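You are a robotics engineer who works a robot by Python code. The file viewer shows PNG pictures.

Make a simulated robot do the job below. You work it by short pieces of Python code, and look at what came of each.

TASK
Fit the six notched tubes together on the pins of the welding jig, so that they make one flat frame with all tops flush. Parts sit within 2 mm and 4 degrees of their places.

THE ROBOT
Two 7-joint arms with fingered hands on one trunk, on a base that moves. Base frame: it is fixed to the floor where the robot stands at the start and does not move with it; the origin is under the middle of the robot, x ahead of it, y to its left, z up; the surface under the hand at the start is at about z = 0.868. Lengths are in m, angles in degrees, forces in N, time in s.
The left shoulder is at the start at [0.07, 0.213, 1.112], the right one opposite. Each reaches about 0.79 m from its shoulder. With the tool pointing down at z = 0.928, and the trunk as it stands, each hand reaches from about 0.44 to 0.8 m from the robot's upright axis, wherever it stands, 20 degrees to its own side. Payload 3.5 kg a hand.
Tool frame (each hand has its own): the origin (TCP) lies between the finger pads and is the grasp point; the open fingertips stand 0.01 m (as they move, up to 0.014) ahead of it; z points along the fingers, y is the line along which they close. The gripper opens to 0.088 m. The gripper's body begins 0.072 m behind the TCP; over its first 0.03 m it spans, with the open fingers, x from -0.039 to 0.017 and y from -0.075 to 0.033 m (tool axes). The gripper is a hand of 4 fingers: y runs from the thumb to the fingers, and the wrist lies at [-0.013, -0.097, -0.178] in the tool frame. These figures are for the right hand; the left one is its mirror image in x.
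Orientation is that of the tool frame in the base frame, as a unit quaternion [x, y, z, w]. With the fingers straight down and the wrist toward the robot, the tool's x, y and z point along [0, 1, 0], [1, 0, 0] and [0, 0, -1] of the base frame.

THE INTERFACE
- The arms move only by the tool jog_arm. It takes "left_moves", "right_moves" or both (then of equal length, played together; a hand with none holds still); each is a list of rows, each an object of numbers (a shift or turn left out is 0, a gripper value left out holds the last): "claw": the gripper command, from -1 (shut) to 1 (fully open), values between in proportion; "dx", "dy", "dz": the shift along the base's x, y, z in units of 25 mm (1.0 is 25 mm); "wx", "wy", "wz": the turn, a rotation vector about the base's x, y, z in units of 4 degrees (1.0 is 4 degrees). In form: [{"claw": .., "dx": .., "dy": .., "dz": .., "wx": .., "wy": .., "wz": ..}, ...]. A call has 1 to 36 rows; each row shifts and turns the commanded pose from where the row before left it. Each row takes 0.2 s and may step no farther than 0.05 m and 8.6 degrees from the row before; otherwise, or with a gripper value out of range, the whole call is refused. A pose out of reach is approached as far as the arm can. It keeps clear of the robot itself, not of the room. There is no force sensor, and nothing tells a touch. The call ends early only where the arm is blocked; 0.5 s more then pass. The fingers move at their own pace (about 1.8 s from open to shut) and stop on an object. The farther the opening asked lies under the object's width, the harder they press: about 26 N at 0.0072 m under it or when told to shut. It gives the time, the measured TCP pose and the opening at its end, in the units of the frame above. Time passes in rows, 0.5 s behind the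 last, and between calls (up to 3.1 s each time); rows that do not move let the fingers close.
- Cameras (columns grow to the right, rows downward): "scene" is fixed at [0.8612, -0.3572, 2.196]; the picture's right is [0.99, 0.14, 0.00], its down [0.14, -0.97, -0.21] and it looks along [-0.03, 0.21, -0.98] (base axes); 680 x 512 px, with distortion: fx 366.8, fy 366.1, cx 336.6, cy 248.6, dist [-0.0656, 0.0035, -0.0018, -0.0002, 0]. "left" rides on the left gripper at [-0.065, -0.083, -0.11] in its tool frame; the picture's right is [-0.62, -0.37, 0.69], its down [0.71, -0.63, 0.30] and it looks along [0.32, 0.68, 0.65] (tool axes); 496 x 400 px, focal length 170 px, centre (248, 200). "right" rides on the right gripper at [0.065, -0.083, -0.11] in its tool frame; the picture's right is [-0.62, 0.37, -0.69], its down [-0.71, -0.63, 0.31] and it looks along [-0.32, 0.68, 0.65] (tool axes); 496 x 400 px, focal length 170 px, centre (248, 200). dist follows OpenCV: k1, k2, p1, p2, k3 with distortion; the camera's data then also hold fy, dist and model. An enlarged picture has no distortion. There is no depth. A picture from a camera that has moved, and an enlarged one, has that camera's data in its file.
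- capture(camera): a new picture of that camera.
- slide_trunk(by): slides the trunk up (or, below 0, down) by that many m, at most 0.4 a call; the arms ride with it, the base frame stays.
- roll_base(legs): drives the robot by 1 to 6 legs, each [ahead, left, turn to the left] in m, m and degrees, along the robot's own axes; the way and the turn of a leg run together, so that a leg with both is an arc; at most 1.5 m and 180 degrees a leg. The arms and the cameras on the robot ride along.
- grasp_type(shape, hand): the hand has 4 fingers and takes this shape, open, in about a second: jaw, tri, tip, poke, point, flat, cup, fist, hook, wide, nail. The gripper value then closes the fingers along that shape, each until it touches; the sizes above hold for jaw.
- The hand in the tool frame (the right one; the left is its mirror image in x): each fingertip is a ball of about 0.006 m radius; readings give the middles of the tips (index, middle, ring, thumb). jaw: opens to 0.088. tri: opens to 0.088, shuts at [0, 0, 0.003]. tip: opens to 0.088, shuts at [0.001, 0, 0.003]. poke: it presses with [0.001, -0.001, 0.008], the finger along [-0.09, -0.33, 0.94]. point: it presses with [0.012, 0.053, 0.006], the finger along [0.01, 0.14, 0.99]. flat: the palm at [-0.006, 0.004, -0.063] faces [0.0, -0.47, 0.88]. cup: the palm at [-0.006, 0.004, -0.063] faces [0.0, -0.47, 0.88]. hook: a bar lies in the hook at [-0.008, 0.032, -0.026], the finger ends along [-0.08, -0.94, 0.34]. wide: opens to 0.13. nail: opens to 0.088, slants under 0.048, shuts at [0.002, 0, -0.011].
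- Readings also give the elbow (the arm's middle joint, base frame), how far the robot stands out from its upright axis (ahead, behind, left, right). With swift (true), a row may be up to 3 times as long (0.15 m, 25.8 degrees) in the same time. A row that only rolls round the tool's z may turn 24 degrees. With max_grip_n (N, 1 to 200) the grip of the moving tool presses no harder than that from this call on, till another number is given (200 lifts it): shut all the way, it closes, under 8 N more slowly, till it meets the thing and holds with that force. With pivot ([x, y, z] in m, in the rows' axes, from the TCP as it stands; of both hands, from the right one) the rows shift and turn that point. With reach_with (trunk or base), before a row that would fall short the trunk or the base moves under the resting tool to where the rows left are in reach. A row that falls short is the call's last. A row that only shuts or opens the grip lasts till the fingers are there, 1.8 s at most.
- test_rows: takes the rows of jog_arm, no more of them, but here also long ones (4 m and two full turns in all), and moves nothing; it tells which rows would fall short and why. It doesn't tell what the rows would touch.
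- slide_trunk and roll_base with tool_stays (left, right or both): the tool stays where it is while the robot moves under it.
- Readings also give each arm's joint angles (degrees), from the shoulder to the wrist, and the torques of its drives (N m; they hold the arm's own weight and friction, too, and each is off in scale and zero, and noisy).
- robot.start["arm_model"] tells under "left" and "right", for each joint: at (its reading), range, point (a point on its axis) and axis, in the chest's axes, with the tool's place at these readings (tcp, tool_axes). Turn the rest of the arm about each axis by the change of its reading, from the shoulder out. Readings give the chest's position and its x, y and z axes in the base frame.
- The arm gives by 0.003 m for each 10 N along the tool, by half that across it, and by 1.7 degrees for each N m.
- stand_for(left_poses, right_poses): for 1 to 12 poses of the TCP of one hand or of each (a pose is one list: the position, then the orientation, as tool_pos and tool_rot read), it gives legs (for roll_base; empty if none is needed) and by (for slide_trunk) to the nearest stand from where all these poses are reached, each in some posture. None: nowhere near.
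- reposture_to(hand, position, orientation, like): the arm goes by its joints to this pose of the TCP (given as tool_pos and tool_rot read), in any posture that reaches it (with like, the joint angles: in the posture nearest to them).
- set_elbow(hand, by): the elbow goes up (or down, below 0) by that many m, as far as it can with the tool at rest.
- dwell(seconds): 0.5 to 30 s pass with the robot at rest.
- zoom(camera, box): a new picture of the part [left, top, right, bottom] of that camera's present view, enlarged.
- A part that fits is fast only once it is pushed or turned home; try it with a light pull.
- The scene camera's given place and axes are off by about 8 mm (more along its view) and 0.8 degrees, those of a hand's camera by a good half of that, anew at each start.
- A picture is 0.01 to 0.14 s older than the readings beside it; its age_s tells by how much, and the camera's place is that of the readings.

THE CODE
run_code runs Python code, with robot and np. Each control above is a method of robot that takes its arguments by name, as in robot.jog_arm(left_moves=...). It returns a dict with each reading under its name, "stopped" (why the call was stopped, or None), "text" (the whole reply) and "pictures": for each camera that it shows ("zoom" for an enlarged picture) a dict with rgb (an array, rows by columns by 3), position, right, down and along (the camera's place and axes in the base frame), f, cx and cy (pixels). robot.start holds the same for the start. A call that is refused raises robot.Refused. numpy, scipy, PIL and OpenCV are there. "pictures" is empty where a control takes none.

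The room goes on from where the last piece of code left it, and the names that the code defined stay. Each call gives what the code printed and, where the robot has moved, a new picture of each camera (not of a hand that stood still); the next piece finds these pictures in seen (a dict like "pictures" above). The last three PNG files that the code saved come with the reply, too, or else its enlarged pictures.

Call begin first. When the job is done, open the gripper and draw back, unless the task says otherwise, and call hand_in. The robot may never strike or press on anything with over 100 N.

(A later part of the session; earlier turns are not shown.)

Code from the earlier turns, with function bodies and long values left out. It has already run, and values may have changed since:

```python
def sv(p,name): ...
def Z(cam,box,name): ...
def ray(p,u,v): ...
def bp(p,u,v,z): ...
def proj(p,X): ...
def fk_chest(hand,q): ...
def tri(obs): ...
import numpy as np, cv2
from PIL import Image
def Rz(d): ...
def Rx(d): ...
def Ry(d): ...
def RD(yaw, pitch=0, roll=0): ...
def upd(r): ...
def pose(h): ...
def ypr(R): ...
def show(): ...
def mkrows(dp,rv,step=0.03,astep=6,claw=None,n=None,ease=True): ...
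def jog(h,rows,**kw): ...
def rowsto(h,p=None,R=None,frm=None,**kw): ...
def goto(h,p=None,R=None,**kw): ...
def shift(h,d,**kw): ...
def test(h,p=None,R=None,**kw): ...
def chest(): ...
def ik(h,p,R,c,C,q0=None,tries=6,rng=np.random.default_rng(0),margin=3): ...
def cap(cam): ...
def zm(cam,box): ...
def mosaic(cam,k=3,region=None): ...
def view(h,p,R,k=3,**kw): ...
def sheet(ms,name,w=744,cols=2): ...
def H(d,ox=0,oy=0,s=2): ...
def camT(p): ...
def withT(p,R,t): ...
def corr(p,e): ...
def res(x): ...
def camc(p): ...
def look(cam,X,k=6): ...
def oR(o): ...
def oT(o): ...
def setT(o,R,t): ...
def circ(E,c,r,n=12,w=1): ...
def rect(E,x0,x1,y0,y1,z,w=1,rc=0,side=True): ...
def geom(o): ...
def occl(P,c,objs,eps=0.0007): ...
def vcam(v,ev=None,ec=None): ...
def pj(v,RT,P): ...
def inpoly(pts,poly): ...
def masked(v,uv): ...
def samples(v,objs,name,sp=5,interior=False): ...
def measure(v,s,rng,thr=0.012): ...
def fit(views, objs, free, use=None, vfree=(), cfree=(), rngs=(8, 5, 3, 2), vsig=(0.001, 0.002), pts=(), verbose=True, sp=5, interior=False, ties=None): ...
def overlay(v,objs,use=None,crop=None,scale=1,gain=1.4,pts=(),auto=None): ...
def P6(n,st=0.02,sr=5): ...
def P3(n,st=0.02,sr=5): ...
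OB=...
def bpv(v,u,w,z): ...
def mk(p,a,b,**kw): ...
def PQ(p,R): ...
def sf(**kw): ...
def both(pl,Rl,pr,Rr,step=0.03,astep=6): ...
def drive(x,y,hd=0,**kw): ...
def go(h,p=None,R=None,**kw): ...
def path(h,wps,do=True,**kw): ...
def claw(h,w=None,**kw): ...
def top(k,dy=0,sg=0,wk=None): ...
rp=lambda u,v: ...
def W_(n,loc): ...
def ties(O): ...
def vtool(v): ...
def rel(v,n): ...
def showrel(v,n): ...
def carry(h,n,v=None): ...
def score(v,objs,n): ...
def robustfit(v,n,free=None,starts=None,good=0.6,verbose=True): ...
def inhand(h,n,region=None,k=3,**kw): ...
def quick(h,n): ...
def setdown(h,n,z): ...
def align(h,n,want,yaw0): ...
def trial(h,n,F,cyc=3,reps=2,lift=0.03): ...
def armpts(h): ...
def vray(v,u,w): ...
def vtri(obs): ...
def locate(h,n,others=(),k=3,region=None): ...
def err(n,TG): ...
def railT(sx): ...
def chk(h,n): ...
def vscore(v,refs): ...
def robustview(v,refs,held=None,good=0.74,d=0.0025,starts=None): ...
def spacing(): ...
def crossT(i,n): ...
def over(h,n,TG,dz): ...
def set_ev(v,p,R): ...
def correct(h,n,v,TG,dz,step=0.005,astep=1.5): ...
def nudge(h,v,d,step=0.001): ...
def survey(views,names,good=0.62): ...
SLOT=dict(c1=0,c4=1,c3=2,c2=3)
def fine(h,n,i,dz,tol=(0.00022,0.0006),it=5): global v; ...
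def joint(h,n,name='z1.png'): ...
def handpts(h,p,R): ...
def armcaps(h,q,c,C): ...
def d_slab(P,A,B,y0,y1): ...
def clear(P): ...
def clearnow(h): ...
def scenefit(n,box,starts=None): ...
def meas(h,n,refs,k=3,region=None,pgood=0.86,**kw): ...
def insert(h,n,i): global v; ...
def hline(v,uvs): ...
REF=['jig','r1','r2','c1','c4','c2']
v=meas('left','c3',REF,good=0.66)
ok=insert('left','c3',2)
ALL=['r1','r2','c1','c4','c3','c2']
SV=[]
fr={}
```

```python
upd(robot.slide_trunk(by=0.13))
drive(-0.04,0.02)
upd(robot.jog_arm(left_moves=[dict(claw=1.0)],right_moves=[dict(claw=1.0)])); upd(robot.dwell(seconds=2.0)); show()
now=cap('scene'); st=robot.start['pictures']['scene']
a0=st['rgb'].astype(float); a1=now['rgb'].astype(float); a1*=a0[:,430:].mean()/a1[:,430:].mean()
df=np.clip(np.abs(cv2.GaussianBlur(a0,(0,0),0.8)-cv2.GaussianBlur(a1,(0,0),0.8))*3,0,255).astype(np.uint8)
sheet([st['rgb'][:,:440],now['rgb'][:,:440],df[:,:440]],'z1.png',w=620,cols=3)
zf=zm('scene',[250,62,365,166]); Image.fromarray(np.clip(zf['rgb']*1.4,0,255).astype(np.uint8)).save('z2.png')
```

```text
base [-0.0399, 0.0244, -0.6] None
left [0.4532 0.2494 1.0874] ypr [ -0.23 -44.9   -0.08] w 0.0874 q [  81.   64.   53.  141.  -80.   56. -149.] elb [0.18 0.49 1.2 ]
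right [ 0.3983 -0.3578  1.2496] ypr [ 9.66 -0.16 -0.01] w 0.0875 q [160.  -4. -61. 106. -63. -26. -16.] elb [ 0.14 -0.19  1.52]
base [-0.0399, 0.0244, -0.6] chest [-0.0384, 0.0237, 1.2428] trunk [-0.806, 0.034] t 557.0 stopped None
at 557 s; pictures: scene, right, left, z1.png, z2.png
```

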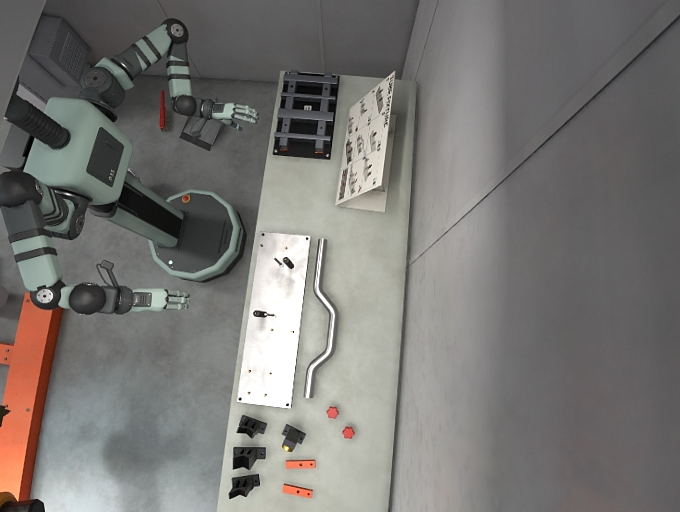

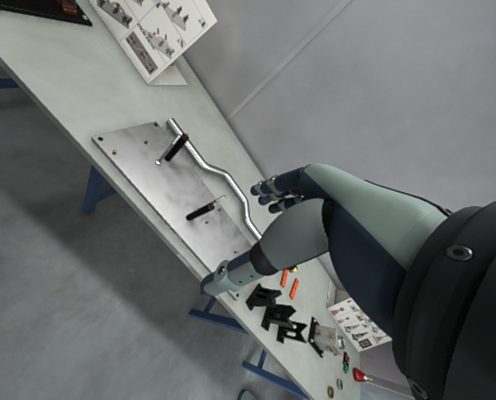

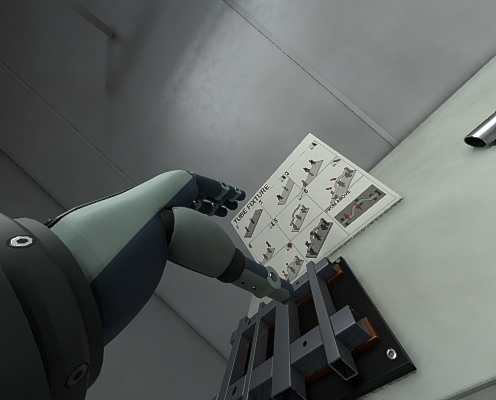

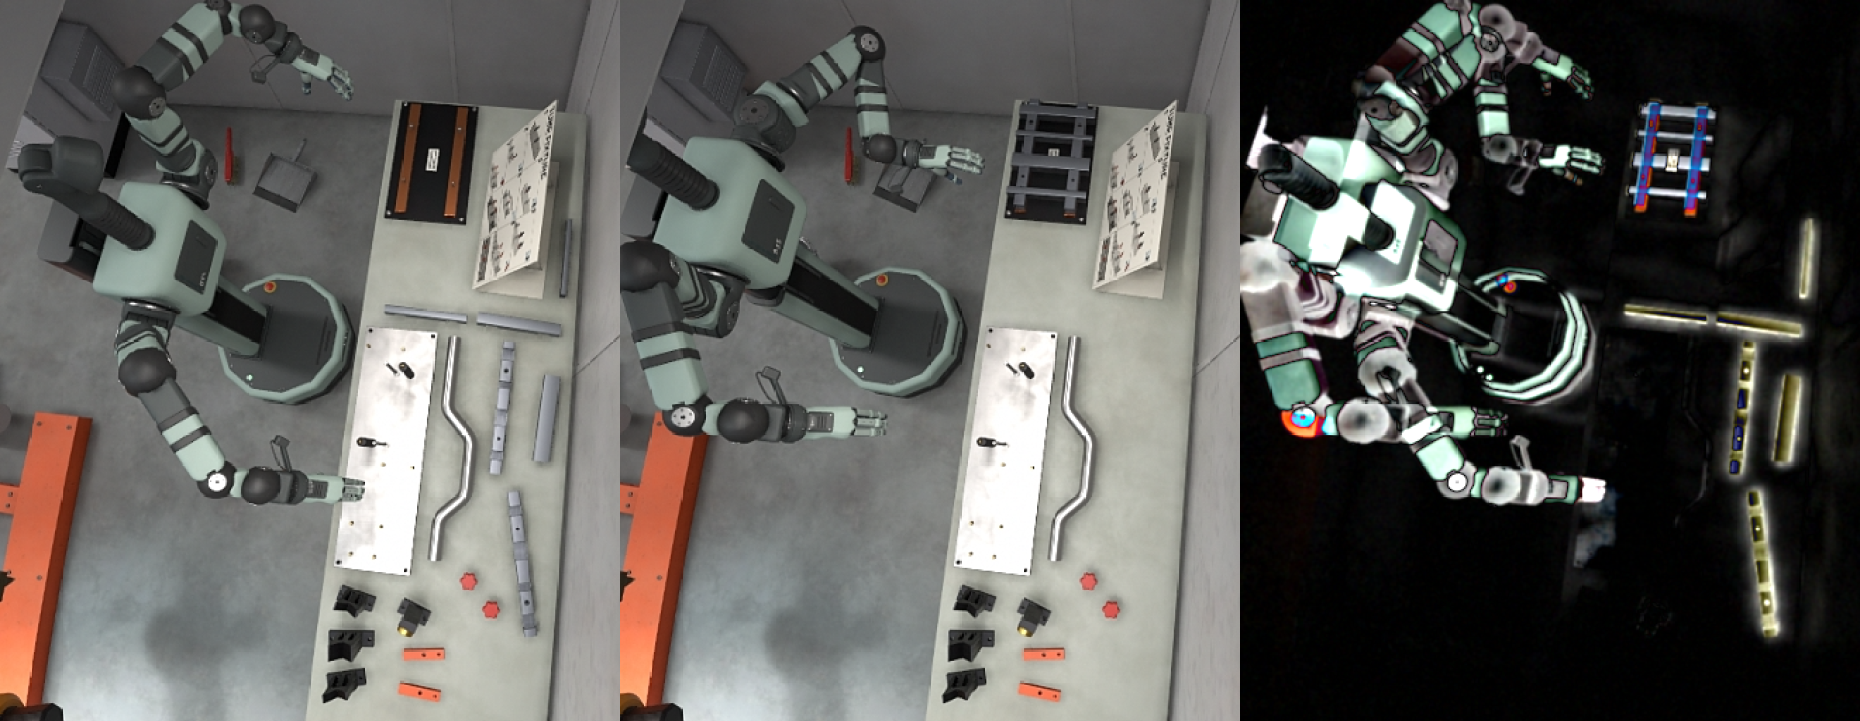

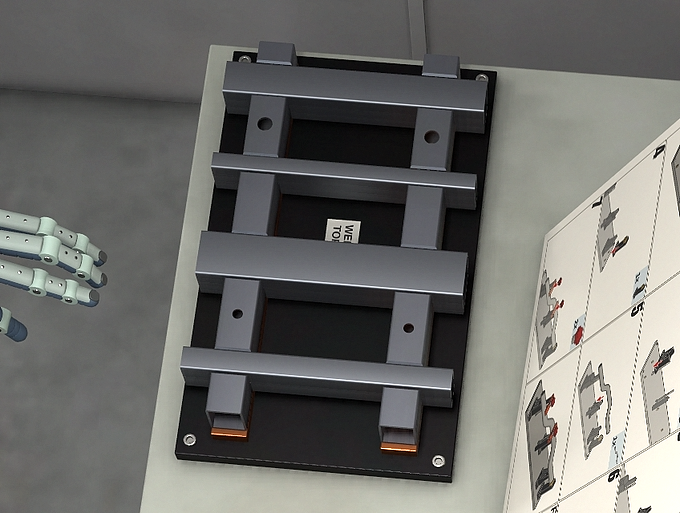

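Request:
hand_in()

```text
Handed in.
```

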